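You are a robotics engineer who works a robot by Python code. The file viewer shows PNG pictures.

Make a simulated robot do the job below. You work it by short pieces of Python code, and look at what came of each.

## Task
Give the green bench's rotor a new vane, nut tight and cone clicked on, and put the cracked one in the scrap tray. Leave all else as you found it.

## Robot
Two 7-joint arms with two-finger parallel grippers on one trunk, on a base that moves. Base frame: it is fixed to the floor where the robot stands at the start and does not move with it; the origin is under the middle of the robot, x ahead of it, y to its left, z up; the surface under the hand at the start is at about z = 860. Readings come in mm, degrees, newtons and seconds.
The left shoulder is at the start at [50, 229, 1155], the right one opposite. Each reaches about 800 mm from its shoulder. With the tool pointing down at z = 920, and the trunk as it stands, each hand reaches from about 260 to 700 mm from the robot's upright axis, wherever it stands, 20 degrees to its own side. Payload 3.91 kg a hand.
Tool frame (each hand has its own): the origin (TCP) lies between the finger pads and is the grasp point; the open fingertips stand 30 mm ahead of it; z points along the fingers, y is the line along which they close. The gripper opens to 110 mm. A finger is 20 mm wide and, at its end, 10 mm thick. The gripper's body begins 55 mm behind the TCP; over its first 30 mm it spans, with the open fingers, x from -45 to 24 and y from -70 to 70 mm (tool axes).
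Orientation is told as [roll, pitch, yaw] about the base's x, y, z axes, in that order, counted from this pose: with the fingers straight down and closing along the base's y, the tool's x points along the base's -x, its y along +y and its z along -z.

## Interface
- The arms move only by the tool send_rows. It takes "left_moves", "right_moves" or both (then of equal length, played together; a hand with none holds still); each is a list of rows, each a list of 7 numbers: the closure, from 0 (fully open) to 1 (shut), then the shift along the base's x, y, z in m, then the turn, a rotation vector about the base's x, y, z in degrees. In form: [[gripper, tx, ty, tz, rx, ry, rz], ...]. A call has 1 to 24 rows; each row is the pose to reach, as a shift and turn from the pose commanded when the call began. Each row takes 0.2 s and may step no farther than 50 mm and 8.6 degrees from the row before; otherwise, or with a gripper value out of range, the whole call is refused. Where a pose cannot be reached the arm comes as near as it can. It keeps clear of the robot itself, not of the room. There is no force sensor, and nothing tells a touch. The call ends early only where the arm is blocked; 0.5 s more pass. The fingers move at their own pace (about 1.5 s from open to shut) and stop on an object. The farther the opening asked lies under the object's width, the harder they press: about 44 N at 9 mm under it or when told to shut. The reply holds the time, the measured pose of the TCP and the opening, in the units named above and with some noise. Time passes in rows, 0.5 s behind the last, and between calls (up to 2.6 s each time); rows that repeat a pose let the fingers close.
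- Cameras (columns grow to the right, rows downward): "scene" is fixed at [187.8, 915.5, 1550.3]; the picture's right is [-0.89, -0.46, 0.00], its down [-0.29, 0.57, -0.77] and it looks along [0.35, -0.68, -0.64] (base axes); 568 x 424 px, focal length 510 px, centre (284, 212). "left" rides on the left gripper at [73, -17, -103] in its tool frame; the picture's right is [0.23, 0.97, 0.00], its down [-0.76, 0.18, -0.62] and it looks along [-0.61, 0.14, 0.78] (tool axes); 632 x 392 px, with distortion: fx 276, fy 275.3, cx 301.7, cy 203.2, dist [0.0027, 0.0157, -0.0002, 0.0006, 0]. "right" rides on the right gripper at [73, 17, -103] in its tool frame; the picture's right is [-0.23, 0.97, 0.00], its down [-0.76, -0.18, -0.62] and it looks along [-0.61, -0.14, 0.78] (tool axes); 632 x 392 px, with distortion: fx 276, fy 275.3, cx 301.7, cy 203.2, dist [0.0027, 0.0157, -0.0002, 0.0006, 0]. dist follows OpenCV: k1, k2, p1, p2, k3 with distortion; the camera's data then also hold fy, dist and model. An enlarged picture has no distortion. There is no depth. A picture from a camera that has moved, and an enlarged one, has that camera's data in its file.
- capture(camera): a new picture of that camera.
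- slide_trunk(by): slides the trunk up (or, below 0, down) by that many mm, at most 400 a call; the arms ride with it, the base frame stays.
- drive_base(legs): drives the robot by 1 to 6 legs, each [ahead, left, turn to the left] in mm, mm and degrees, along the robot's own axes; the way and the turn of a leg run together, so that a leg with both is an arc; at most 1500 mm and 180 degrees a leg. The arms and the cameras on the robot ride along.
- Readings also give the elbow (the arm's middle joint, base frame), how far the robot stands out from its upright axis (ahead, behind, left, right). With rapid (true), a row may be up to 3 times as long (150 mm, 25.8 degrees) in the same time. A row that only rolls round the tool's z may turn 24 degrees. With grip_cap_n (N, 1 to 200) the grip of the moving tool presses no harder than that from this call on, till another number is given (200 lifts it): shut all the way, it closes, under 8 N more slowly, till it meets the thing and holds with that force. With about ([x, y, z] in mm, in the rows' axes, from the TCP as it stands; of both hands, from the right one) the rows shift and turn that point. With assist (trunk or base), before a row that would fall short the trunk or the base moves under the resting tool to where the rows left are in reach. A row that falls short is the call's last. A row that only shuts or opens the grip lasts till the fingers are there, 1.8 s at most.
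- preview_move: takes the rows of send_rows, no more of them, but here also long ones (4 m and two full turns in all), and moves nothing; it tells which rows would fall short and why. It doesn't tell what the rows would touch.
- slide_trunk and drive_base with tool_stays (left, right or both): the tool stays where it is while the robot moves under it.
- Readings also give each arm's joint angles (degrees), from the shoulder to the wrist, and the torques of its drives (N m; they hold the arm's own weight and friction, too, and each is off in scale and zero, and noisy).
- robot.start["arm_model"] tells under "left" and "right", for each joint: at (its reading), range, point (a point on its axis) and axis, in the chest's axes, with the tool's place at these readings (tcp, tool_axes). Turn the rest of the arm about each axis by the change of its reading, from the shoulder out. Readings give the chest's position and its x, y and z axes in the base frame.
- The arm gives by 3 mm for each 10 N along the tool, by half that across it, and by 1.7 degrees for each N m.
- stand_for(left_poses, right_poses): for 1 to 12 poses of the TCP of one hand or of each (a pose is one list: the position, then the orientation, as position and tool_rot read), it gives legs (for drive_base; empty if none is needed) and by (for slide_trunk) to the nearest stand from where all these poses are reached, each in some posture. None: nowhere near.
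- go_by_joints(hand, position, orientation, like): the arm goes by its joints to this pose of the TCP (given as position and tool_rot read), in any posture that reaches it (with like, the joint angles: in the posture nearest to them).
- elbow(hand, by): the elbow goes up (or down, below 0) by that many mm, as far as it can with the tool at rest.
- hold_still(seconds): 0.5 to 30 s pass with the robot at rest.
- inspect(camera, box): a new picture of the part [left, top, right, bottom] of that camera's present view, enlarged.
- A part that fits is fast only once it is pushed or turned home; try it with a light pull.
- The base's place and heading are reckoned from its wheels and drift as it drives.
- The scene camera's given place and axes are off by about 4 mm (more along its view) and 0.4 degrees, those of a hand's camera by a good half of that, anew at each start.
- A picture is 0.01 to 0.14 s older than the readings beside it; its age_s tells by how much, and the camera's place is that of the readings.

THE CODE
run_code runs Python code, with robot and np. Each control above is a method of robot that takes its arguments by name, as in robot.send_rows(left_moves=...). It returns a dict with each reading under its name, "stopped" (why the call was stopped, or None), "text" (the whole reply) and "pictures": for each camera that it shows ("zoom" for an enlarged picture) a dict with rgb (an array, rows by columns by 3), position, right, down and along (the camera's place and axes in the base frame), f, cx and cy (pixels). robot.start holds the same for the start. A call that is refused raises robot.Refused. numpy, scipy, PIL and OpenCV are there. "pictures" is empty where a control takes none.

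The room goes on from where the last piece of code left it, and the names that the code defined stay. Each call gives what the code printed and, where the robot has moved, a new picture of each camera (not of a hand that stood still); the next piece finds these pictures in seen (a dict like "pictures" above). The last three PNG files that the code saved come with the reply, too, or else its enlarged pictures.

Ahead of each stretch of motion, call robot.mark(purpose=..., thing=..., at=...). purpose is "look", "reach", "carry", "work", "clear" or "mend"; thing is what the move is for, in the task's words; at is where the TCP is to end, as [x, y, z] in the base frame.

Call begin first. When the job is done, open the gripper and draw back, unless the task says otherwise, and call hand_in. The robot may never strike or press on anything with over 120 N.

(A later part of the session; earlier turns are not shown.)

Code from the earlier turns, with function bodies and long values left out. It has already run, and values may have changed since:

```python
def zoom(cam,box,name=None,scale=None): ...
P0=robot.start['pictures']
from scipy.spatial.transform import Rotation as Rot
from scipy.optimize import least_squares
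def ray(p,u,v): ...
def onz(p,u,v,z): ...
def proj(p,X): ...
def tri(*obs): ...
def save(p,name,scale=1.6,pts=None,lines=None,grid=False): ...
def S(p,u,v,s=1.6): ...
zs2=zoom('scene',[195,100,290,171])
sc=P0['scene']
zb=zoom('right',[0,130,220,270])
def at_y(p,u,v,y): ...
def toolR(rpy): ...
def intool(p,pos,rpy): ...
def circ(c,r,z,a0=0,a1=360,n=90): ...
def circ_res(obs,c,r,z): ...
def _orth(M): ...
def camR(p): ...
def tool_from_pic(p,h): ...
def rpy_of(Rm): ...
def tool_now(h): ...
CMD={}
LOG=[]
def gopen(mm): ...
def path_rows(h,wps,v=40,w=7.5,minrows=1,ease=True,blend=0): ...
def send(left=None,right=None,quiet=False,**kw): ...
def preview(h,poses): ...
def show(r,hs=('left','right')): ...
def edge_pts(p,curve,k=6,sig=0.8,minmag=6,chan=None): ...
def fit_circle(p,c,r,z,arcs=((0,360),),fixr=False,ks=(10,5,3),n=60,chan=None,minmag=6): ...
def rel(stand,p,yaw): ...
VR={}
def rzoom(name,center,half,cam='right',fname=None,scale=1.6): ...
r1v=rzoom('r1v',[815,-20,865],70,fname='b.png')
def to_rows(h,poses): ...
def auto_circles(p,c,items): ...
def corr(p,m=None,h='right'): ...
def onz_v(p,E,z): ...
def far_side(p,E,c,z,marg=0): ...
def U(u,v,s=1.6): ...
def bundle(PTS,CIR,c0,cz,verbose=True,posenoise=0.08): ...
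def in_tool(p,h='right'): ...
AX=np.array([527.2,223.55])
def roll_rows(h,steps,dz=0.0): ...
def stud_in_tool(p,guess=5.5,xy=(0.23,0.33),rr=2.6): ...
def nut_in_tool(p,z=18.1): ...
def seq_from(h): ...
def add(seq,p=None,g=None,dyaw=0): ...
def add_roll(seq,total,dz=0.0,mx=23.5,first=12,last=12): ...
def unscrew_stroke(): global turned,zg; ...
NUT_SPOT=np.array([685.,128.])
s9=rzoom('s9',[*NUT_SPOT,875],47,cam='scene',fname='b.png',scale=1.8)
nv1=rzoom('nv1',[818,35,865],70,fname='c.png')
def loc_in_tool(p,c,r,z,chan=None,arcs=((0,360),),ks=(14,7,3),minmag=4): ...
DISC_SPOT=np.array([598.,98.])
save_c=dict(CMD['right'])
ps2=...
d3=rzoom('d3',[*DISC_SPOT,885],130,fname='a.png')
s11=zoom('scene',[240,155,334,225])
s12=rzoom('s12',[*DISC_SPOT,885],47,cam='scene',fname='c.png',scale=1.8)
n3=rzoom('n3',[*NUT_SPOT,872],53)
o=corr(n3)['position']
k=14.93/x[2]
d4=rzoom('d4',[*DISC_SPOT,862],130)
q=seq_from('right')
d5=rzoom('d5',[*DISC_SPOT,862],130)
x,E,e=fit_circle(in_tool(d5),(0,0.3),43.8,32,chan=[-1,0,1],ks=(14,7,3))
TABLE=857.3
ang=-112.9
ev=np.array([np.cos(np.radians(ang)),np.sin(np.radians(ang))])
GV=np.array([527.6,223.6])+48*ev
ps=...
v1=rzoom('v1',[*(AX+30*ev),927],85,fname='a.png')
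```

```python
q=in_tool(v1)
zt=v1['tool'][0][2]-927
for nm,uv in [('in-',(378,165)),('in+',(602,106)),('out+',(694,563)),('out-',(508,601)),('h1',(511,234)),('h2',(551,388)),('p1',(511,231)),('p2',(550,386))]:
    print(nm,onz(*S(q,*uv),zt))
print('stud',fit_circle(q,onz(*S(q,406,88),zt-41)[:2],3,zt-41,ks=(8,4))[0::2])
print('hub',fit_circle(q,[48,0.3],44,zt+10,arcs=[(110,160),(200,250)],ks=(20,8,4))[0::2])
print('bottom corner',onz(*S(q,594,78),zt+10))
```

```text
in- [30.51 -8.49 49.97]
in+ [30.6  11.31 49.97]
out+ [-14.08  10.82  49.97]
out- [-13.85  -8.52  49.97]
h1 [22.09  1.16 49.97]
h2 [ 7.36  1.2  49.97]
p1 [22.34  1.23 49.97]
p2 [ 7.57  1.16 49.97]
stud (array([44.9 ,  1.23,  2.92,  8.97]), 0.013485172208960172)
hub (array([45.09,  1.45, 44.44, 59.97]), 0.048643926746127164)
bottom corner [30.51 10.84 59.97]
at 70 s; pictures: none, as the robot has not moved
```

```python
v1b=rzoom('v1b',[*(AX+30*ev),927],85)
print(v1b['tool'][0],v1['tool'][0],v1b['age_s'])
q=in_tool(v1b)
print('stud',fit_circle(q,[44.9,1.2],3,9,ks=(20,8,4))[0::2])
for L_ in LOG[-6:]: print(L_['time_s'],L_['right_position'],L_['chest position'],L_['robot x, y, heading'],L_['chest axes'])
```

```text
[509.3  180.07 976.97] [509.3  180.07 976.97] 0.094
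stud (array([44.89,  1.22,  2.92,  9.  ]), 0.0134516869187995)
60.2 [526.9, 223.5, 1006.0] [129.8, 150.4, 1157.4] [130.7, 152.1, 16.4] [[0.9591, 0.283, 0.0], [-0.283, 0.9591, 0.0001], [0.0, -0.0001, 1.0]]
62.2 [528.6, 223.2, 965.2] [129.8, 150.5, 1157.4] [130.7, 152.1, 16.4] [[0.9591, 0.283, 0.0], [-0.283, 0.9591, 0.0], [0.0, 0.0, 1.0]]
65.6 [598.1, 98.3, 916.3] [129.6, 151.4, 1157.1] [130.7, 152.1, 16.4] [[0.9591, 0.283, 0.0], [-0.283, 0.9591, 0.0], [0.0, 0.0001, 1.0]]
66.7 [598.5, 98.3, 893.9] [129.4, 151.3, 1157.1] [130.7, 152.1, 16.4] [[0.9591, 0.283, 0.0002], [-0.283, 0.9591, -0.0001], [-0.0002, 0.0, 1.0]]
67.3 [598.5, 98.3, 893.8] [129.6, 151.3, 1157.0] [130.7, 152.1, 16.4] [[0.9591, 0.2831, 0.0], [-0.2831, 0.9591, 0.0], [0.0, 0.0, 1.0]]
69.8 [509.8, 183.4, 977.7] [130.1, 150.9, 1157.3] [130.7, 152.1, 16.4] [[0.9591, 0.283, 0.0], [-0.283, 0.9591, 0.0], [0.0, 0.0, 1.0]]
at 70 s; pictures: 219_zoom.png
```

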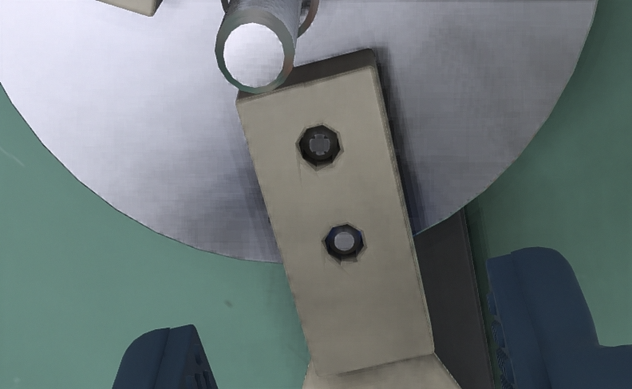

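```python
ps=path_rows('right',[([508.4,177.0,960],None,gopen(34)),([508.4,177.0,948.4],None,gopen(32))],v=10)
r=send(right=ps)
v2=rzoom('v2',[*(AX+30*ev),927],85,fname='a.png')
q=in_tool(v2)
print('stud',fit_circle(q,[47.5,0.4],3,-19.5,ks=(40,20,8,4))[0::2])
s13=zoom('scene',[260,165,354,235]);save(s13,'b.png',1.8)
```

```text
right: read [509.5 177.9 950.4] [   0.    -0.1 -112.9] open 32.0 cmd [508.4 177.  948.4] [   0.     0.  -112.9]
   cam-tcp [509.2  178.34 948.97] [   0.03    0.09 -112.96] err [0.8  1.34 0.57]
   q [108.9, 28.2, -113.9, 116.7, -81.0, 69.7, 32.7] tau [8.59, -0.42, 7.26, -0.06, 0.09, -0.08, 0.09]
   t 71.4 stopped None chest [130.0, 150.9, 1157.3] ["right joints allow a turn about the tool's z of: [160.0, -200.0]"]
stud (array([ 48.  ,   0.79,   2.93, -19.5 ]), 0.01162165618274802)
at 71 s; pictures: scene, right, a.png, b.png
```

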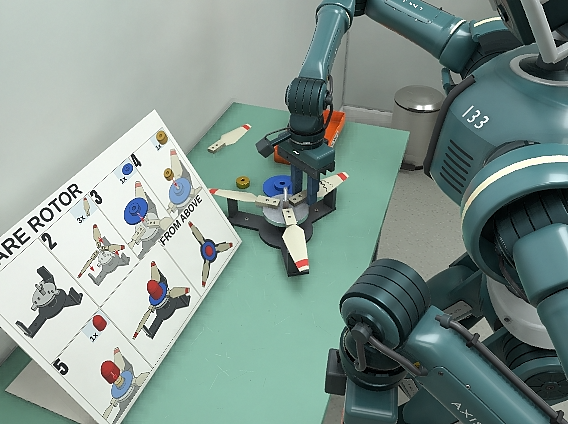

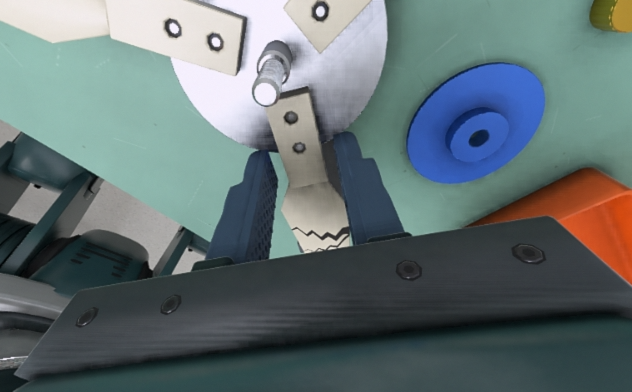

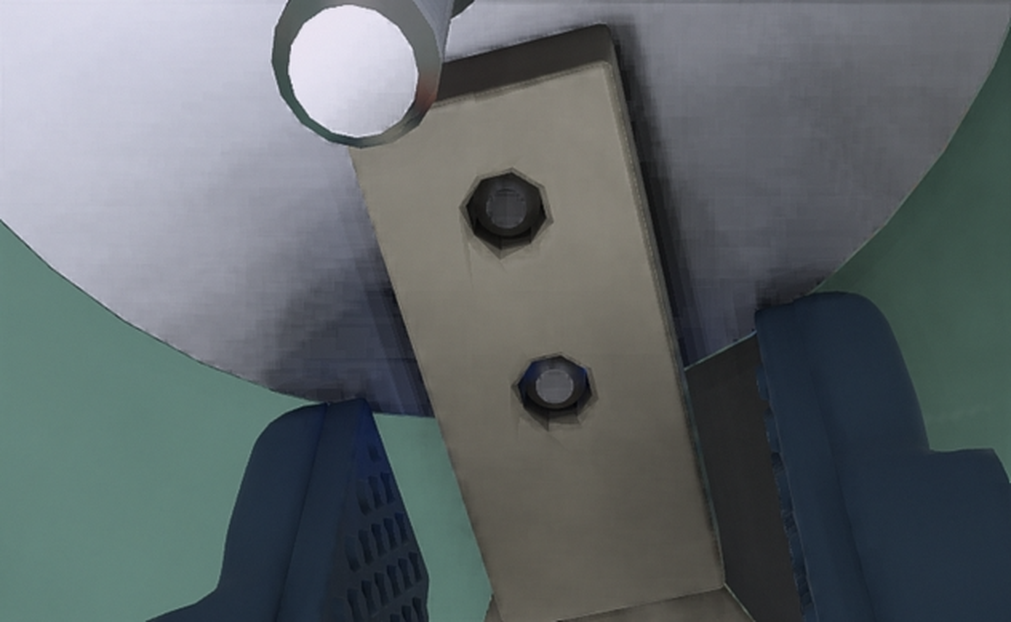

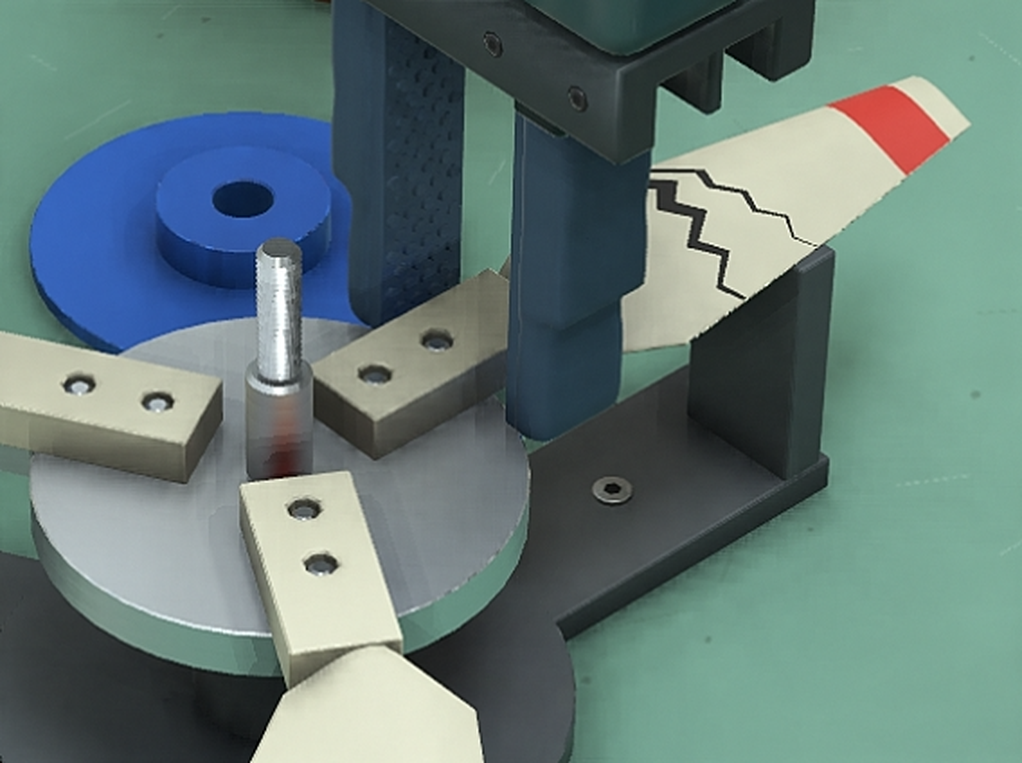

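```python
q=seq_from('right');add(q,g=gopen(9))
r=send(right=q[1:])
vane_grasp=dict(CMD['right'])
def tzoom(name,pt,half,fname=None,scale=1.6):
    t,Rm=tool_now('right');return rzoom(name,t+Rm@np.array(pt,float),half,fname=fname,scale=scale)
VBOX=[190,60,390,184]
def bzoom(name,box=None,fname=None,scale=1.6,cam='right'):
    t=tool_now(cam);z=zoom(cam,box or VBOX);z['tool']=t;VR[name]=z
    if fname: save(z,fname,scale)
    return z
v3=bzoom('v3',fname='a.png');v3w=bzoom('v3w',[100,0,500,248])
robot.mark(purpose='carry',thing='cracked vane',at=[612,-95,895])
c=CMD['right']
ps=[(c['p']+[0,0,dz],c['R'],c['g']) for dz in(2,5,9,14,21,28)]
r=send(right=ps)
v4=bzoom('v4',fname='b.png');v4w=bzoom('v4w',[100,0,500,248])
s14=zoom('scene',[260,165,354,235]);save(s14,'c.png',1.8)
```

```text
right: read [509.3 177.9 950.5] [  -0.1    0.1 -112.7] open 19.3 cmd [508.4 177.  948.4] [   0.     0.  -112.9]
   cam-tcp [509.12 178.32 949.07] [   0.07    0.16 -112.95] err [0.72 1.32 0.67]
   q [109.0, 28.3, -113.9, 116.8, -81.1, 69.7, 32.7] tau [8.3, -0.07, 7.34, -0.56, 0.09, -0.11, -0.04]
   t 72.0 stopped None chest [129.9, 150.8, 1157.3] ["right joints allow a turn about the tool's z of: [160.0, -200.0]"]
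right: read [506.9 178.5 979.2] [  -0.1    0.1 -112.7] open 19.3 cmd [508.4 177.  976.4] [   0.     0.  -112.9]
   cam-tcp [507.13 178.54 977.46] [   0.02    0.11 -112.92] err [-1.27  1.54  1.06]
   q [112.3, 28.8, -112.1, 117.0, -76.9, 71.9, 31.6] tau [9.11, -0.4, 7.81, -1.51, 0.08, 0.09, -0.01]
   t 73.5 stopped None chest [129.9, 150.9, 1157.7] ["right joints allow a turn about the tool's z of: [160.0, -200.0]"]
at 74 s; pictures: scene, right, a.png, b.png, c.png
```

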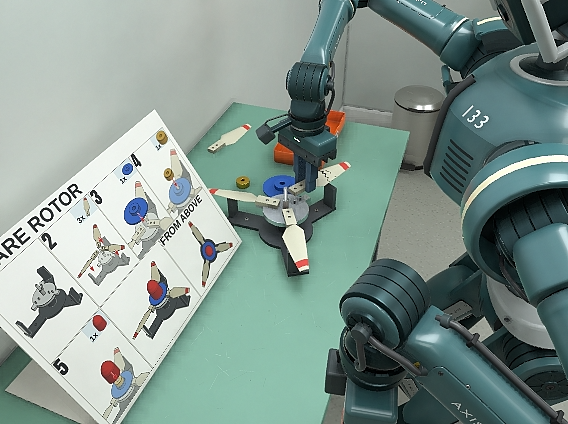

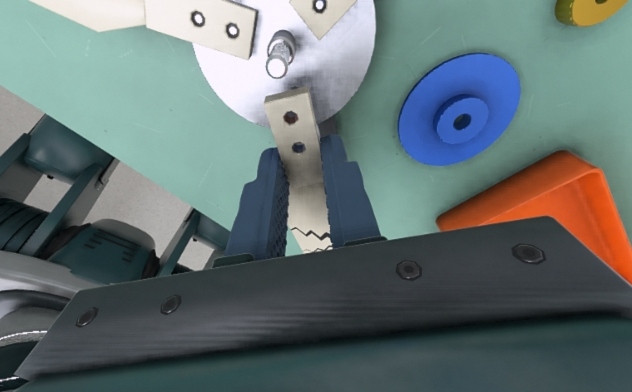

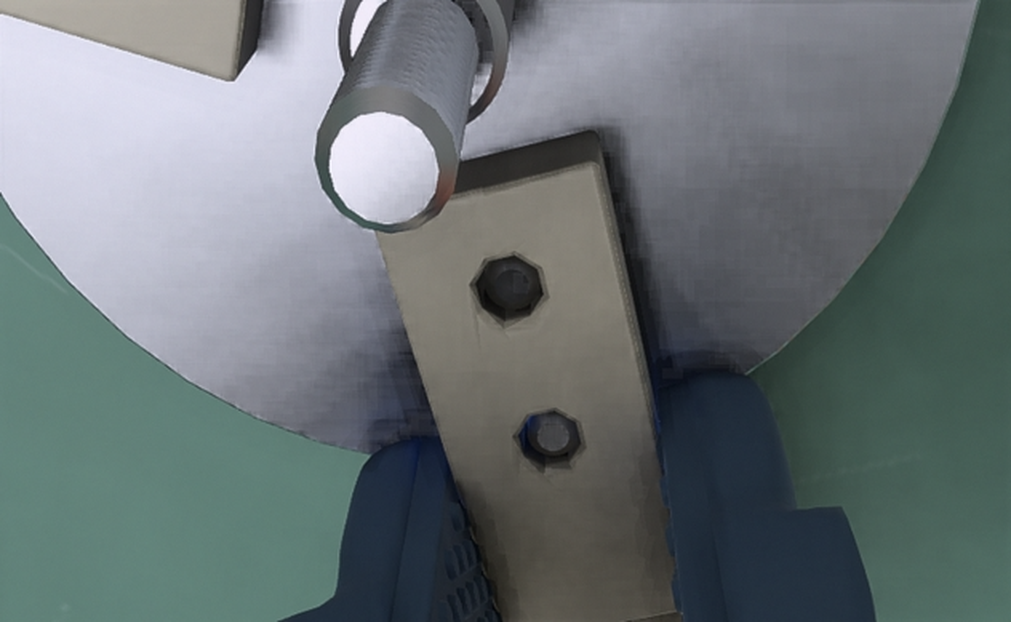

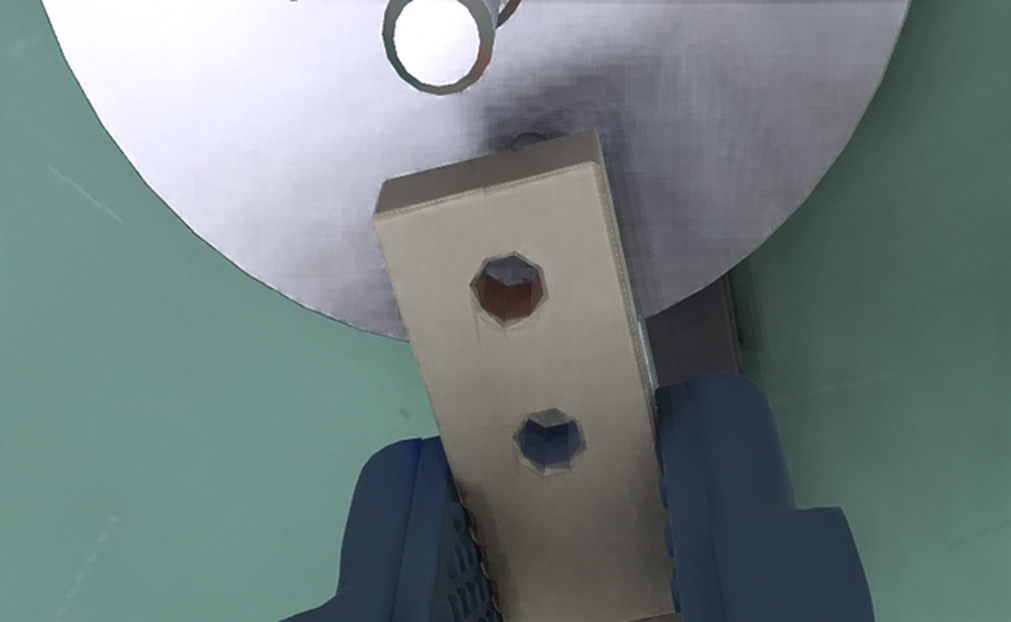

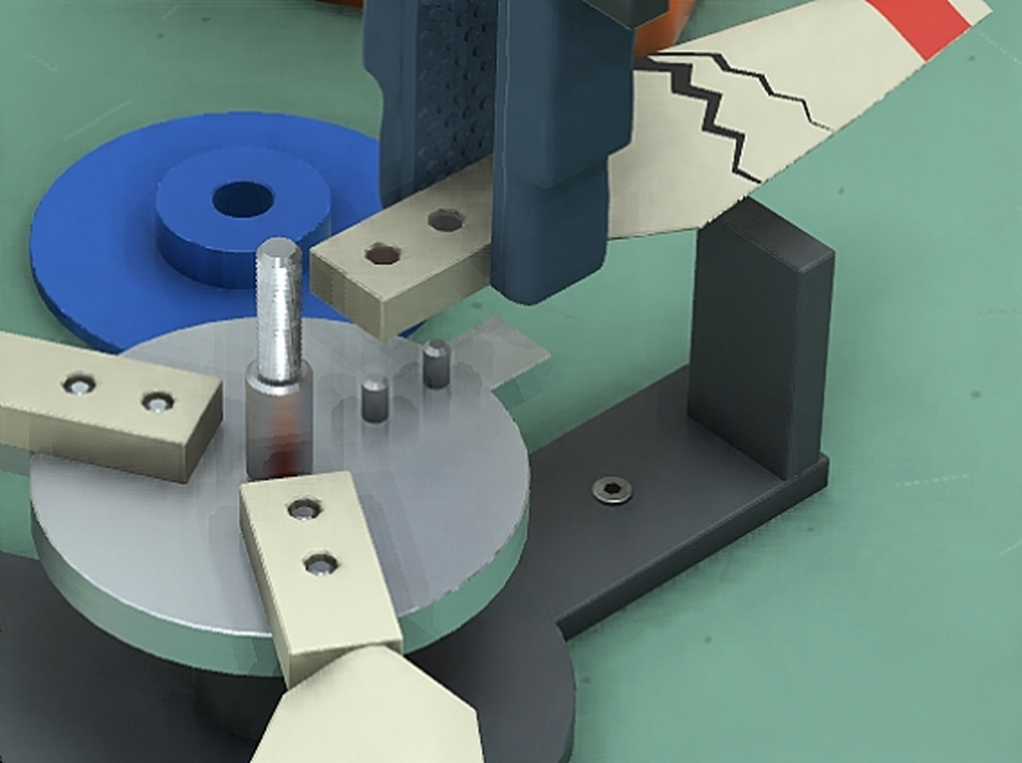

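```python
# calibrate the scene camera on points known at this stand
known=[((527.7,223.8,968),S(s11,496,356,1.8)),((684.6,126.4,871),S(s11,31,272,1.8)),
 ((495.3+.4,172.8+.2,927.1),S(s11,778,426,1.8)),((512.9+.4,165.1+.2,927.1),S(s11,711,378,1.8)),
 ((585.4+.4,240.5+.2,927),S(s11,165,501,1.8)),((587.4+.4,220.7+.2,927),S(s11,204,437,1.8)),
 ((598.8,98.0,871.5),S(s14,242,198,1.8))]
def scorr(p,m=None):
    m=SM if m is None else m
    q=dict(p);Rc=Rot.from_rotvec(np.radians(m[3:])).as_matrix()@camR(p);q['position']=np.array(p['position'])+m[:3];q['right'],q['down'],q['along']=Rc.T;return q
f=least_squares(lambda m:np.concatenate([m[:3]/6,m[3:]/0.5]+[(proj(scorr(o[0],m),np.array(X))-o[1:])/2. for X,o in known]),np.zeros(6));SM=f.x;print(SM,f.fun[6:])
zs2c=scorr(zs2);nvc=corr(nv1)
F={'in_wall':((135,518),(599,474)),'in_near':((199,545),(644,363)),'out_near':((327,456),(71,176)),'out_wall':((262,430),(56,303)),'h1':((191,513),(518,392)),'h2':((233,483),(339,333)),'in_near_b':((203,577),(693,291))}
NV={}
for k,(a,b) in F.items():
    X,e=tri(S(zs2c,*a,1.8),S(nvc,*b));NV[k]=X;print(k,X,e,onz(*S(nvc,*b),867.3 if k[-1]!='b' else 857.3),onz(*S(zs2c,*a,1.8),867.3 if k[-1]!='b' else 857.3))
print('bench back edge',[onz(*S(nvc,*uv),TABLE) for uv in[(0,497),(375,562)]],[onz(*S(zs2c,*uv,1.8),TABLE) for uv in[(418,24),(0,492)]])
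print('tray',[onz(*S(scorr(s12),*uv,1.8),892) for uv in[(876,183)]],[onz(*S(scorr(s9),*uv,1.8),892) for uv in[(806,85)]],[onz(scorr(sc),*uv,892) for uv in[(303,106),(345,113)]])
```

```text
[-4.62 -4.37 -2.   -0.01 -0.31 -0.5 ] [-0.   -0.63 -0.78 -0.24 -0.11  0.86 -0.9   0.62  0.17 -0.17  1.36 -0.08  0.3  -0.38]
in_wall [829.25  48.65 867.71] [1.24, 1.24] [827.66  49.34 867.3 ] [831.15  46.36 867.3 ]
in_near [810.3   51.16 867.25] [1.31, 1.31] [807.94  52.01 867.3 ] [811.86  49.43 867.3 ]
out_near [804.24   6.21 867.62] [1.0, 1.0] [803.08   6.98 867.3 ] [805.68   4.28 867.3 ]
out_wall [823.84   3.37 867.5 ] [1.18, 1.18] [822.12   4.48 867.3 ] [825.35   1.29 867.3 ]
h1 [818.95  41.16 867.74] [1.18, 1.18] [817.56  41.82 867.3 ] [820.78  38.91 867.3 ]
h2 [817.22  26.12 867.64] [1.26, 1.26] [815.57  27.   867.3 ] [819.02  23.83 867.3 ]
in_near_b [809.92  51.36 858.79] [1.38, 1.38] [809.75  51.63 857.3 ] [813.    47.69 857.3 ]
bench back edge [array([876.72, -11.2 , 857.3 ]), array([872.34,  24.32, 857.3 ])] [array([ 906.4 , -203.24,  857.3 ]), array([875.18,  38.21, 857.3 ])]
tray [array([547.56,  -0.74, 892.  ])] [array([662.93,  13.84, 892.  ])] [array([ 692.34, -210.6 ,  892.  ]), array([ 577.45, -224.46,  892.  ])]
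at 74 s; pictures: none, as the robot has not moved
```

```python
TP=np.array([613.5,-60.5])
ps=path_rows('right',[([515,160,990],[0,0,-110],None),([595,-25,975],[0,0,-86],None),([*TP,945],[0,0,-82.5],None),([*TP,900],None,None)],v=38,w=8)
ps+=[(np.array([*TP,z]),ps[-1][1],ps[-1][2]) for z in(894,)]
print(preview('right',ps))
r=send(right=ps)
t1=bzoom('t1',[100,0,500,248],fname='a.png')
st=rzoom('st',[620,-105,870],60,cam='scene',fname='b.png',scale=1.8)
```

```text
every row is in reach
right: read [614.1 -59.9 894.2] [ -0.1  -0.1 -82.4] open 19.3 cmd [613.5 -60.5 894. ] [  0.    0.  -82.5]
   cam-tcp [614.49 -59.78 892.94] [ -0.1    0.07 -82.57] err [ 0.99  0.72 -1.06]
   q [105.2, 68.5, -122.4, 111.0, -91.3, 71.0, -39.9] tau [7.79, -1.35, 8.73, 0.61, 0.03, -0.04, 0.11]
   t 76.0 stopped None chest [129.8, 151.8, 1159.6] ["right joints allow a turn about the tool's z of: [210.0, -130.0]"]
at 76 s; pictures: scene, right, a.png, b.png
```

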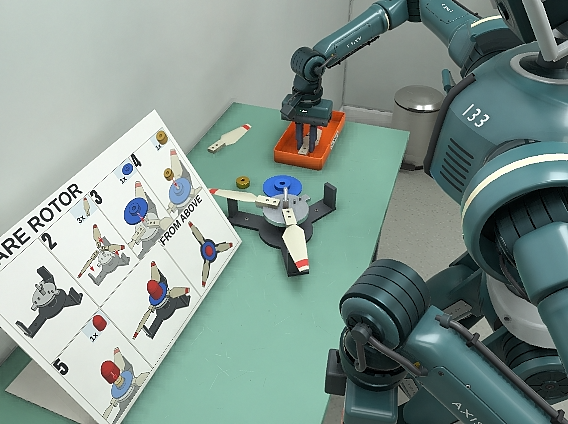

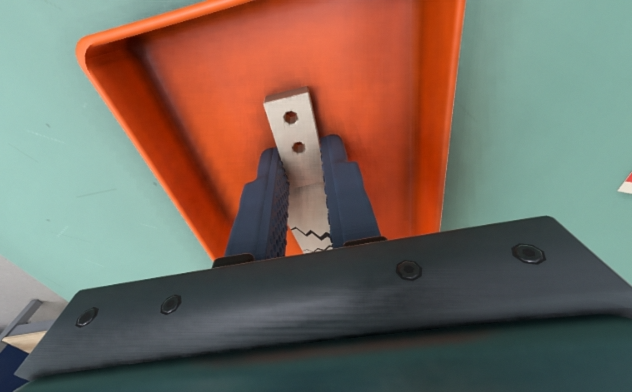

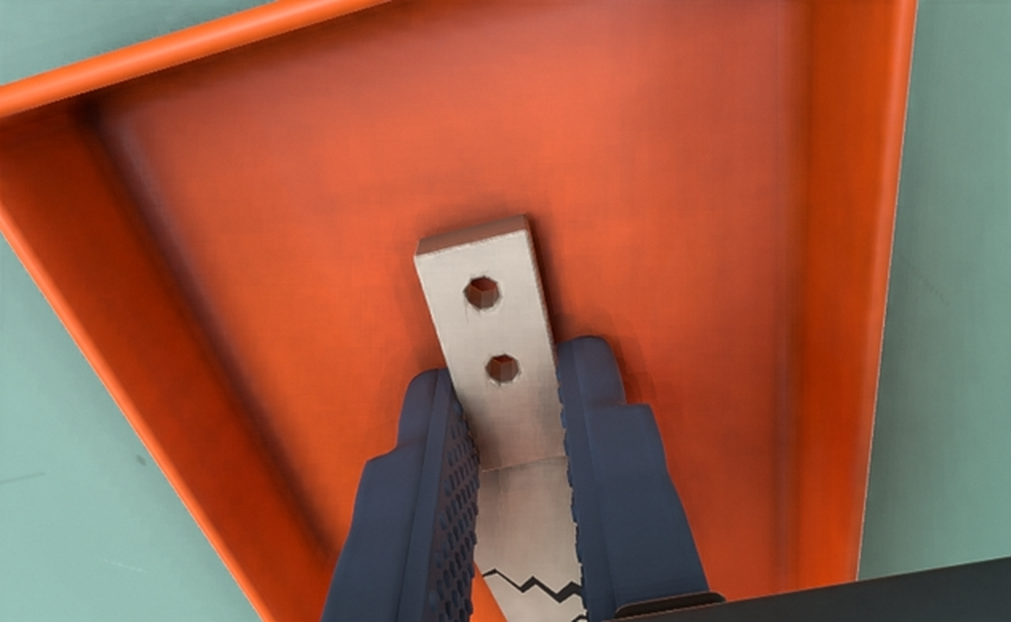

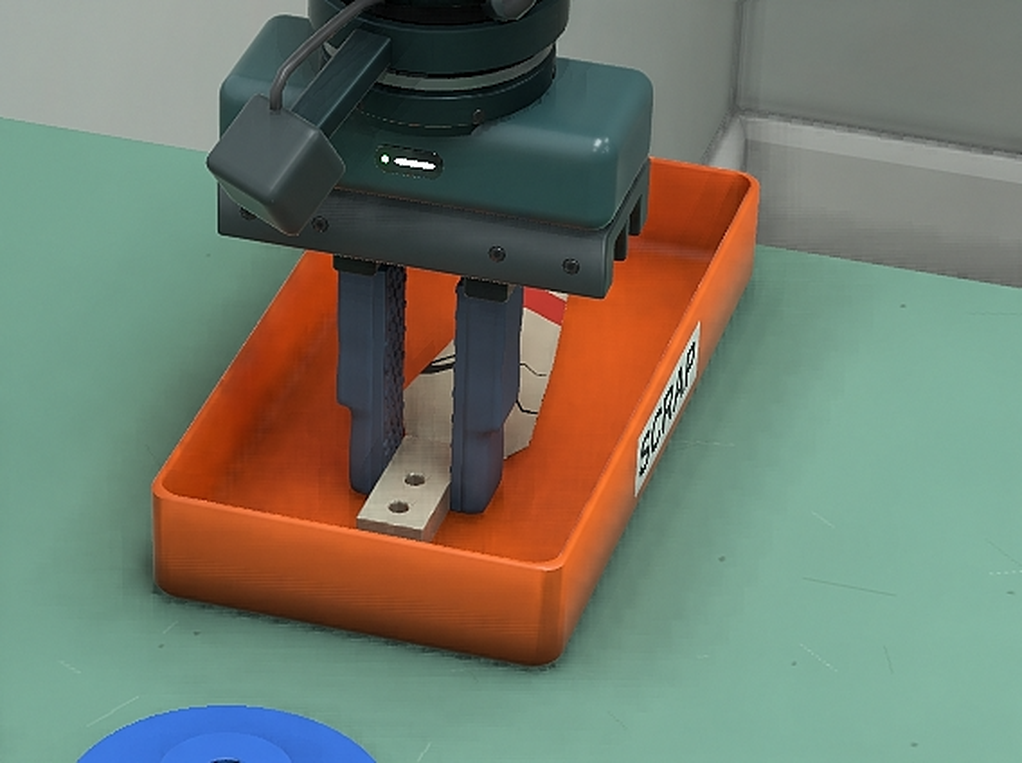

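```python
zb['tool']=tool_from_pic(P0['right'],'right');zbc=corr(zb)
fl=[onz(*S(zbc,*uv),0) for uv in [(278,378),(785,194)]];print('skirting foot',fl)
o,d=ray(*S(zbc,232,426));k=((fl[0][:2]-o[:2])@d[:2])/(d[:2]@d[:2]);hs=(o+k*d)[2];print('height',hs)
tp=[onz(*S(zbc,*uv),hs) for uv in [(235,434),(750,258)]];print('wall',tp)
n=np.array([np.cos(np.radians(7.3)),np.sin(np.radians(7.3))])
print('along normal: foot',[p[:2]@n for p in fl],'wall',[p[:2]@n for p in tp])
r1vc=corr(r1v);be=[onz(*S(r1vc,*uv),TABLE) for uv in [(0,511),(390,488),(1010,454)]];print('bench edge',be,[p[:2]@n for p in be],'grip',np.array([815.9,16.2])@n)
Rc=dict(P0['right']);Rc['tool']=zb['tool'];Rc=corr(Rc);print('front edge old frame',[onz(Rc,*uv,TABLE)[:2]@n for uv in[(128,93),(330,0)]])
r=send(right=[(np.array([*TP,892.3]),CMD['right']['R'],CMD['right']['g'])],quiet=True)
robot.mark(purpose='clear',thing='cracked vane',at=[*TP,950])
q=seq_from('right');add(q,g=gopen(36))
r=send(right=q[1:])
t2=bzoom('t2',[100,0,500,248],fname='a.png')
```

```text
skirting foot [array([ 1064.88, -1651.88,     0.  ]), array([ 963.01, -830.79,    0.  ])]
height 93.01967856398255
wall [array([ 1080.65, -1658.  ,    93.02]), array([ 987.82, -853.57,   93.02])]
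along normal: foot [np.float64(846.3483100185082), np.float64(849.6358510166217)] wall [np.float64(861.2158710520185), np.float64(871.3581913914189)]
bench edge [array([ 896.15, -191.97,  857.3 ]), array([881.68, -74.71, 857.3 ]), array([860.22, 107.24, 857.3 ])] [np.float64(864.4969299430613), np.float64(865.0401963404884), np.float64(866.8771205462447)] grip 811.345122368547
front edge old frame [np.float64(372.64695500384715), np.float64(373.6322329601435)]
right: read [612.4 -58.1 895.3] [  0.   -0.1 -82.4] open 36.0 cmd [613.5 -60.5 892.3] [  0.    0.  -82.5]
   cam-tcp [613.27 -58.83 893.35] [ -0.12  -0.01 -82.57] err [-0.23  1.67  1.05]
   q [105.1, 68.3, -122.5, 111.1, -91.4, 70.9, -39.6] tau [6.99, -2.07, 8.58, 0.29, 0.07, -0.04, 0.01]
   t 77.2 stopped None chest [129.7, 151.8, 1159.6] ["right joints allow a turn about the tool's z of: [210.0, -130.0]"]
at 77 s; pictures: scene, right, a.png
```

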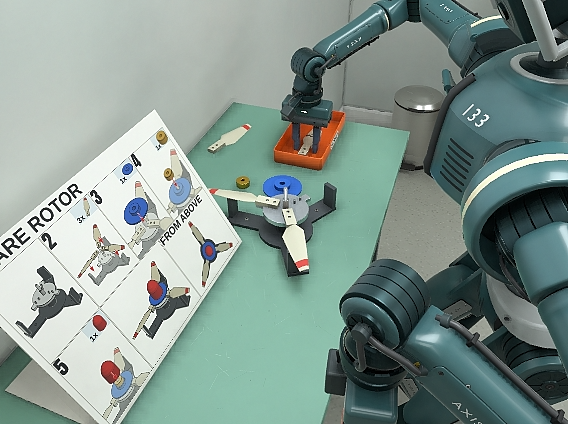

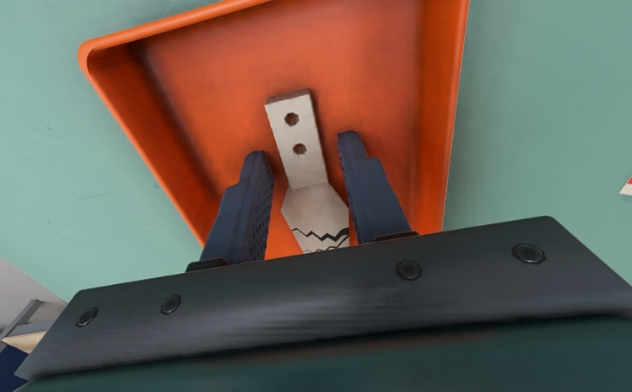

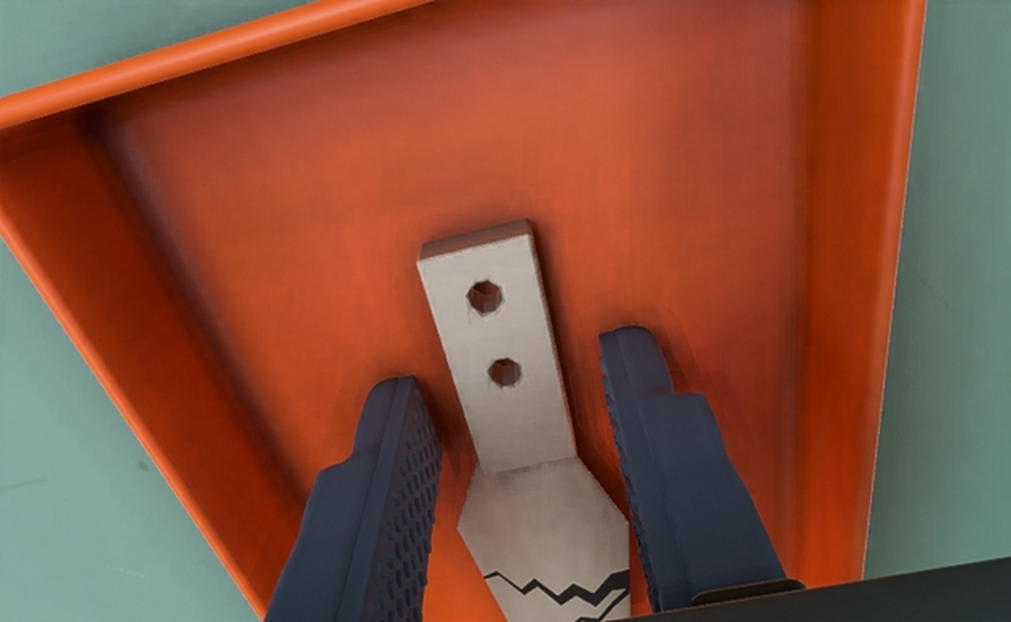

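```python
def lean_R(ang,pitch=25.,roll=0.):
    e=-np.array([np.cos(np.radians(ang)),np.sin(np.radians(ang)),0]);up=np.array([0,0,1.]);a=np.radians(pitch)
    x=np.cos(a)*e+np.sin(a)*up;z=-np.cos(a)*up+np.sin(a)*e
    return Rot.from_rotvec(np.radians(roll)*e).as_matrix()@np.stack([x,np.cross(z,x),z],1)
RN=lean_R(-97.4);GN=np.array([814.8,7.7,889.9])
BODY=np.array([[sx,sy,sz] for sx in(-24,24) for sy in(-56,56) for sz in(-55,-110)]+[[68+a,15.6+b,-96.5+c] for a in(-20,20) for b in(-20,20) for c in(-25,10)])
def wall_reach(p,Rm): return ((p+BODY@Rm.T)[:,:2]@n).max()
print('at grip',wall_reach(GN,RN),'bench edge about 868-872')
ps=path_rows('right',[([*TP,935],None,None),([650,-50,965],lean_R(-87,6),None),([770,-5,955],lean_R(-96,22),None),(GN+[-14,-2,35],RN,None)],v=36,w=7)
print(preview('right',ps+[(GN,RN,ps[-1][2])]),max(wall_reach(p,Rm) for p,Rm,g in ps))
robot.mark(purpose='reach',thing='new vane',at=GN.tolist())
r=send(right=ps)
w1=rzoom('w1',[822,25,865],130,fname='a.png')
sw=rzoom('sw',[820,20,930],70,cam='scene',fname='b.png',scale=1.8)
```

```text
at grip 862.9622199134438 bench edge about 868-872
every row is in reach 848.8215684999808
right: read [801.3   5.7 925.3] [  0.   24.9 -97.3] open 36.0 cmd [800.8   5.7 924.9] [  0.   25.  -97.4]
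   cam-tcp [802.64   5.05 924.9 ] [ -0.02  25.02 -97.28] err [ 1.84 -0.65 -0.  ]
   q [91.7, 46.0, -106.4, 58.0, -58.3, 64.8, -62.8] tau [11.18, 0.4, 7.99, -0.41, 0.29, -0.24, 0.02]
   t 79.5 stopped None chest [130.6, 151.5, 1157.6] ["right joints allow a turn about the tool's z of: [250.0, -110.0]"]
at 79 s; pictures: scene, right, a.png, b.png
```

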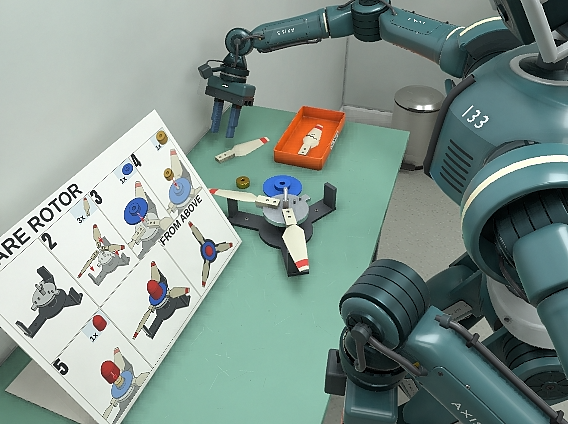

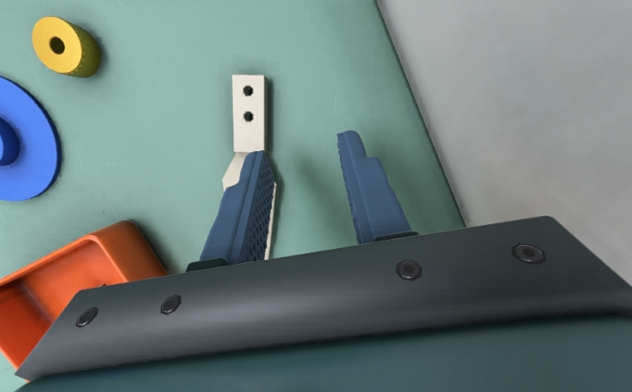

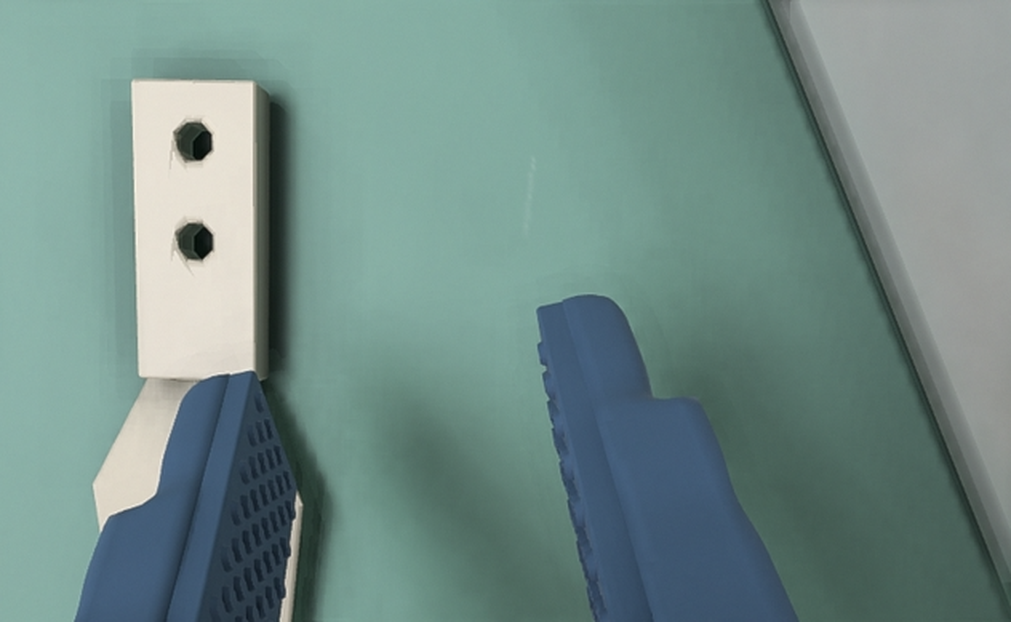

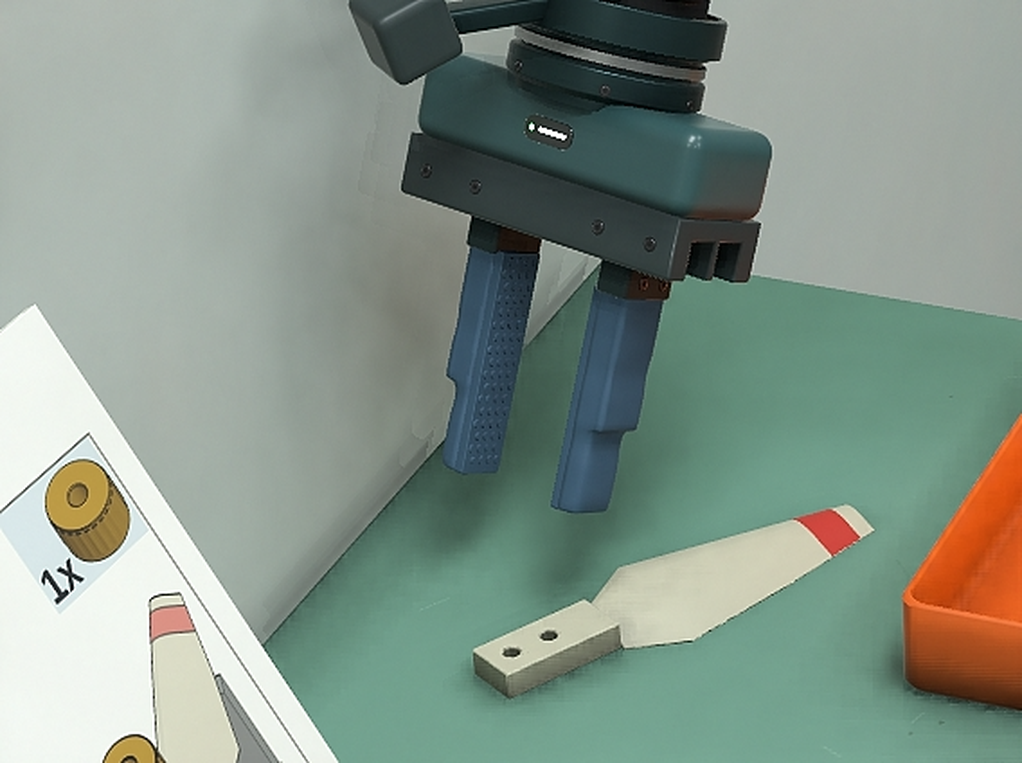

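```python
w1c=corr(w1);swc=scorr(sw)
F={'in_wall':((474,647),(254,81)),'in_near':((510,673),(132,81)),'out_near':((620,627),(139,377)),'out_wall':((587,600),(256,376)),'h1':((511,652),(193,141)),'h2':((549,635),(195,241))}
for k,(a,b) in F.items():
    X,e=tri(S(swc,*a,1.8),S(w1c,*b));NV[k]=onz(*S(w1c,*b),867.3);print(k,X,e,NV[k],onz(*S(swc,*a,1.8),867.3))
for a,b in(('in_near','out_near'),('in_wall','out_wall'),('h1','h2')):
    d=NV[b]-NV[a];print(np.degrees(np.arctan2(d[1],d[0])),np.linalg.norm(d))
be=[onz(*S(w1c,*uv),TABLE) for uv in [(765,0),(1010,612)]];print(be,[p[:2]@n for p in be],NV['h2'][:2]@n)
now=robot.capture(camera='scene')['pictures']['scene']
chk=zoom('scene',[195,95,355,215]);save(chk,'a.png',1.8)
print('nut',onz(scorr(chk),*proj(scorr(chk),np.array([684.6,126.4,871])),871))
save(scorr(chk),'a.png',1.8,pts=[[684.6,126.4,871],[598.8,98,871.5],[547.6,-0.7,892],[662.9,13.8,892],[527.7,223.8,968]])
```

```text
in_wall [795.09  69.49 867.81] [0.17, 0.17] [795.16  69.72 867.3 ] [795.41  68.77 867.3 ]
in_near [776.96  76.46 867.14] [0.27, 0.27] [777.22  76.57 867.3 ] [776.6  76.5 867.3]
out_near [759.84  34.87 865.52] [0.07, 0.07] [760.41  34.72 867.3 ] [758.38  37.22 867.3 ]
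out_wall [778.04  27.73 866.48] [0.94, 0.94] [778.99  28.31 867.3 ] [776.75  28.   867.3 ]
h1 [783.01  65.35 866.97] [0.21, 0.21] [782.92  65.15 867.3 ] [782.88  65.89 867.3 ]
h2 [777.37  51.3  866.92] [0.06, 0.06] [777.51  51.27 867.3 ] [777.    51.74 867.3 ]
-111.88345687450997 45.108079709581276
-111.32468570889506 44.4571322900255
-111.3149032114161 14.894473509118473
[array([872.01,  54.64, 857.3 ]), array([884.84, -51.62, 857.3 ])] [np.float64(871.8815178187854), np.float64(871.1065831263497)] 777.7187744723988
nut [684.6 126.4 871. ]
at 79 s; pictures: a.png
```

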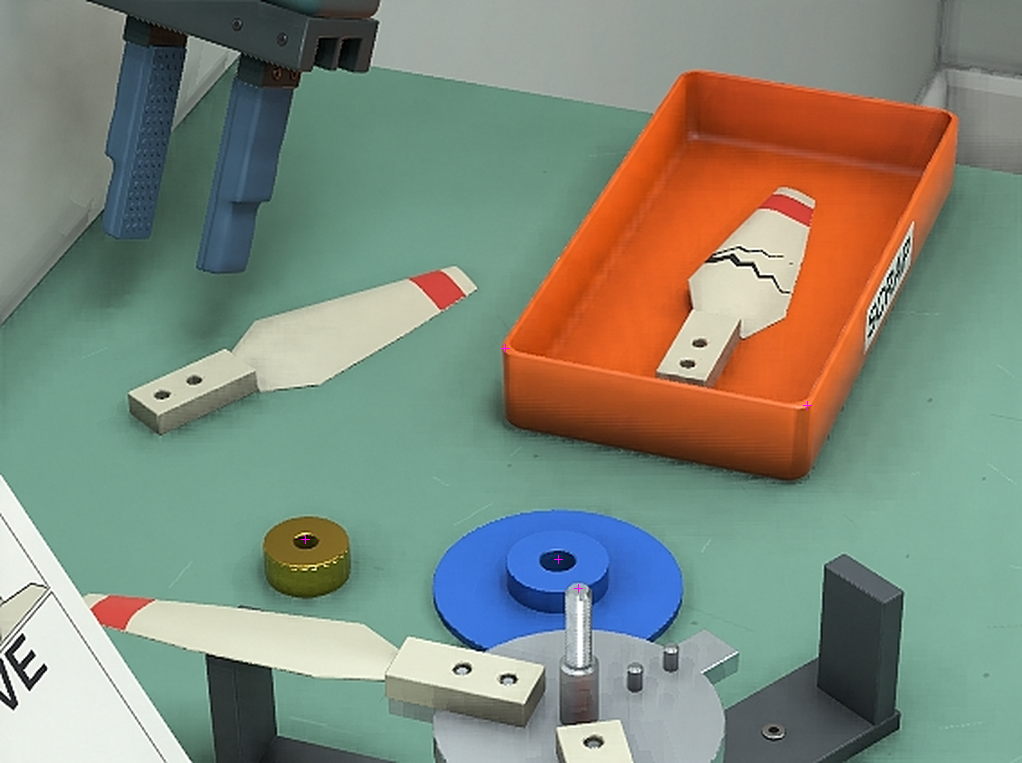

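```python
an=-111.6;en=np.array([np.cos(np.radians(an)),np.sin(np.radians(an))])
GN=np.r_[np.array([777.4,51.3])+10*en+[-0.8,0.2],TABLE+31.3]
ps=path_rows('right',[(GN+[0,0,22],[0,0,an],gopen(34))],v=20,w=7)
print(GN,preview('right',ps),max(wall_reach(p,Rm) for p,Rm,g in ps))
robot.mark(purpose='reach',thing='new vane',at=GN.tolist())
r=send(right=ps)
w2=bzoom('w2',fname='a.png')
sw=rzoom('sw',[780,45,880],47,cam='scene',fname='b.png',scale=1.8)
```

```text
[772.92  42.2  888.6 ] every row is in reach 846.9972888385903
right: read [772.5  42.9 912.5] [   0.1   -0.1 -111.9] open 34.2 cmd [772.92  42.2  910.6 ] [   0.     0.  -111.6]
   cam-tcp [773.02  42.88 910.97] [  -0.02    0.03 -111.78] err [0.11 0.68 0.37]
   q [100.0, 33.0, -121.7, 62.7, -69.6, 71.3, -28.0] tau [12.53, -0.52, 7.5, -2.83, 0.07, 0.0, 0.13]
   t 81.1 stopped None chest [129.7, 151.2, 1156.9] ["right joints allow a turn about the tool's z of: [200.0, -140.0]"]
at 81 s; pictures: scene, right, a.png, b.png
```

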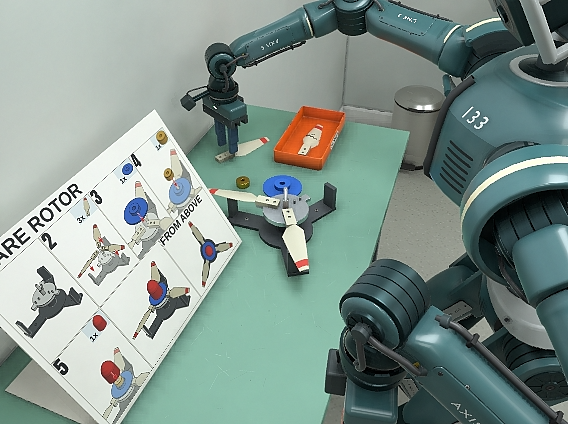

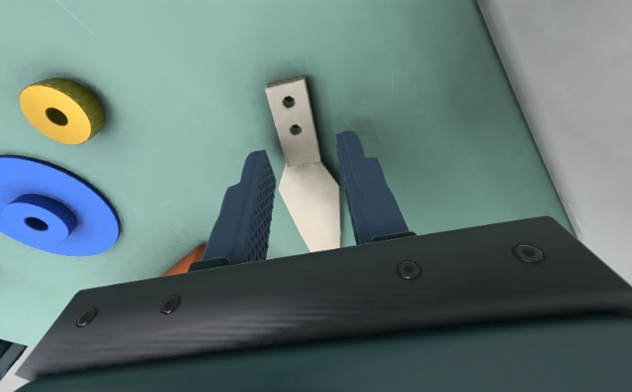

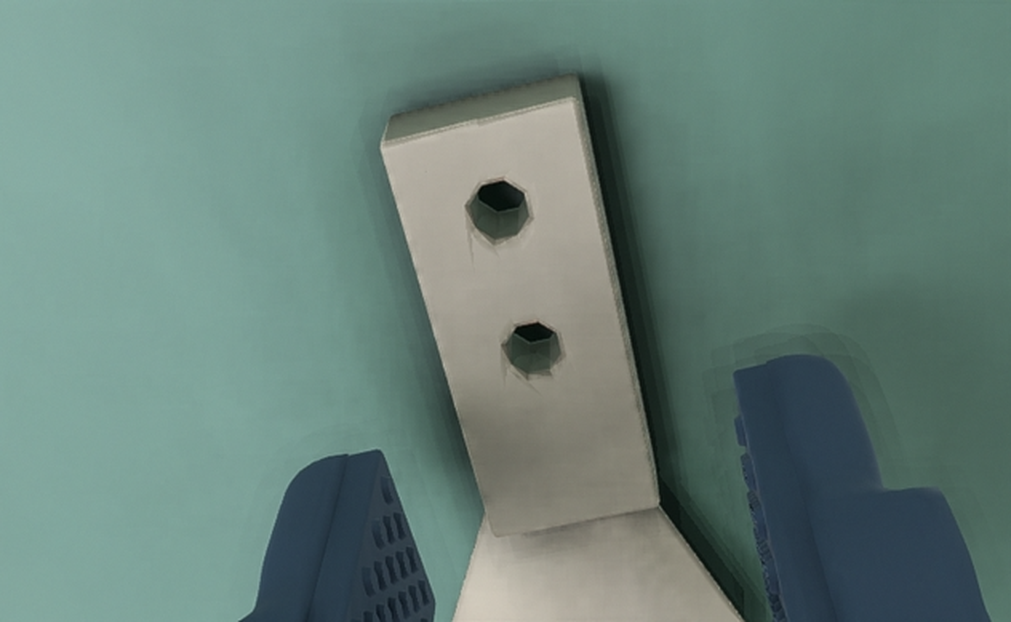

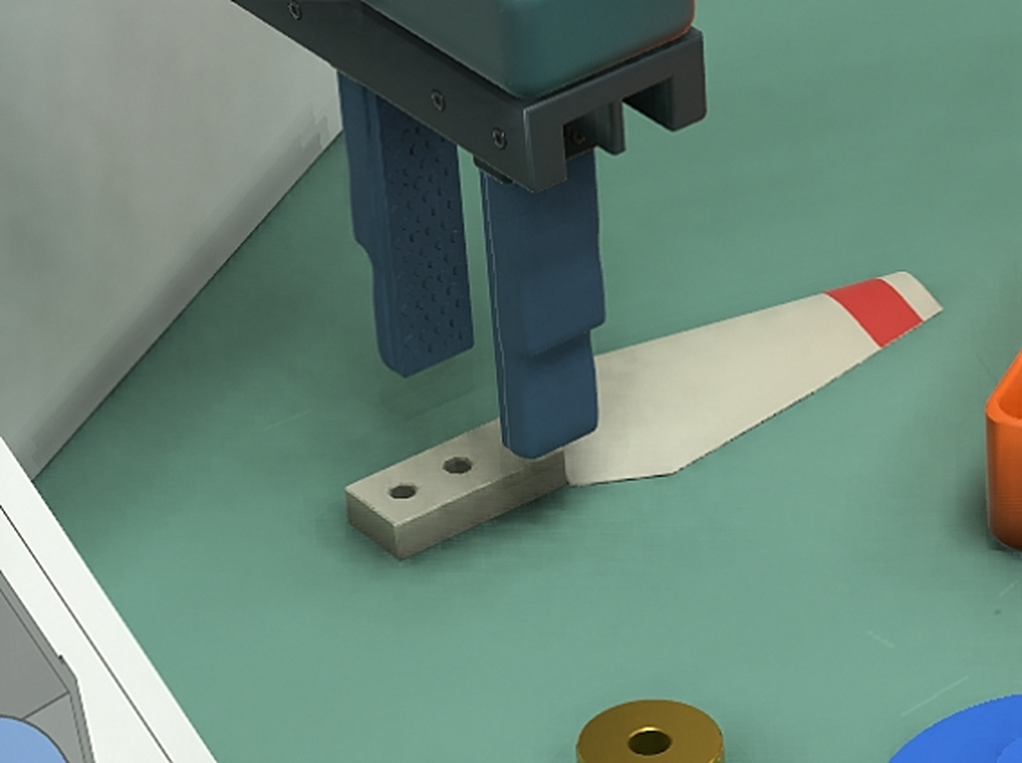

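```python
def seg(a,b,n=25): return np.linspace(np.array(a,float),np.array(b,float),n)
def root_pts(x):
    # x: h2 position (3), yaw, pitch, roll in the tool frame
    Rm=Rot.from_euler('zyx',x[3:6],degrees=True).as_matrix();return lambda P:np.atleast_2d(P)@Rm.T+x[:3]
def root_from_picks(p,picks,z0,free=False):
    q=in_tool(p);M={'h1':(15,0,0),'h2':(0,0,0),'in-':(23,-10,0),'in+':(22.8,9.8,0),'out+':(-22,9.8,0),'out-':(-22,-9.8,0),'inb+':(23,10,10),'inb-':(23,-10,10)}
    def f(x):
        T=root_pts(x);return np.concatenate([proj(q,T(M[k]))-U(*v) for k,v in picks.items()]+[x[4:6]/(5 if free else 0.01)])
    s=least_squares(f,[10,0.3,z0,0,0,0]);return s.x,np.abs(s.fun).max().round(2)
print('old held',root_from_picks(v4,{'h1':(509,289),'h2':(549,441),'in-':(372,219),'in+':(601,161),'out+':(681,613),'inb+':(597,129),'inb-':(384,180)},21.5))
print('old held',root_from_picks(v4,{'h1':(509,289),'h2':(549,441),'in-':(372,219),'in+':(601,161),'out+':(681,613),'inb+':(597,129),'inb-':(384,180)},21.5,True))
pk={'h1':(499,211),'h2':(533,349),'in-':(380,147),'in+':(577,96),'out+':(659,505),'out-':(493,537),'inb+':(577,72),'inb-':(390,116)}
print('new',root_from_picks(w2,pk,43),root_from_picks(w2,pk,43,True))
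```

```text
old held (array([10.8 ,  0.17, 21.01,  1.68, -0.  ,  0.  ]), np.float64(4.82))
old held (array([10.8 ,  0.19, 20.97,  1.97, -0.5 ,  1.8 ]), np.float64(3.91))
new (array([10.6 , -1.45, 43.59,  1.31,  0.  ,  0.  ]), np.float64(3.59)) (array([10.63, -1.43, 43.49,  1.36,  0.26,  0.25]), np.float64(3.67))
at 81 s; pictures: none, as the robot has not moved
```

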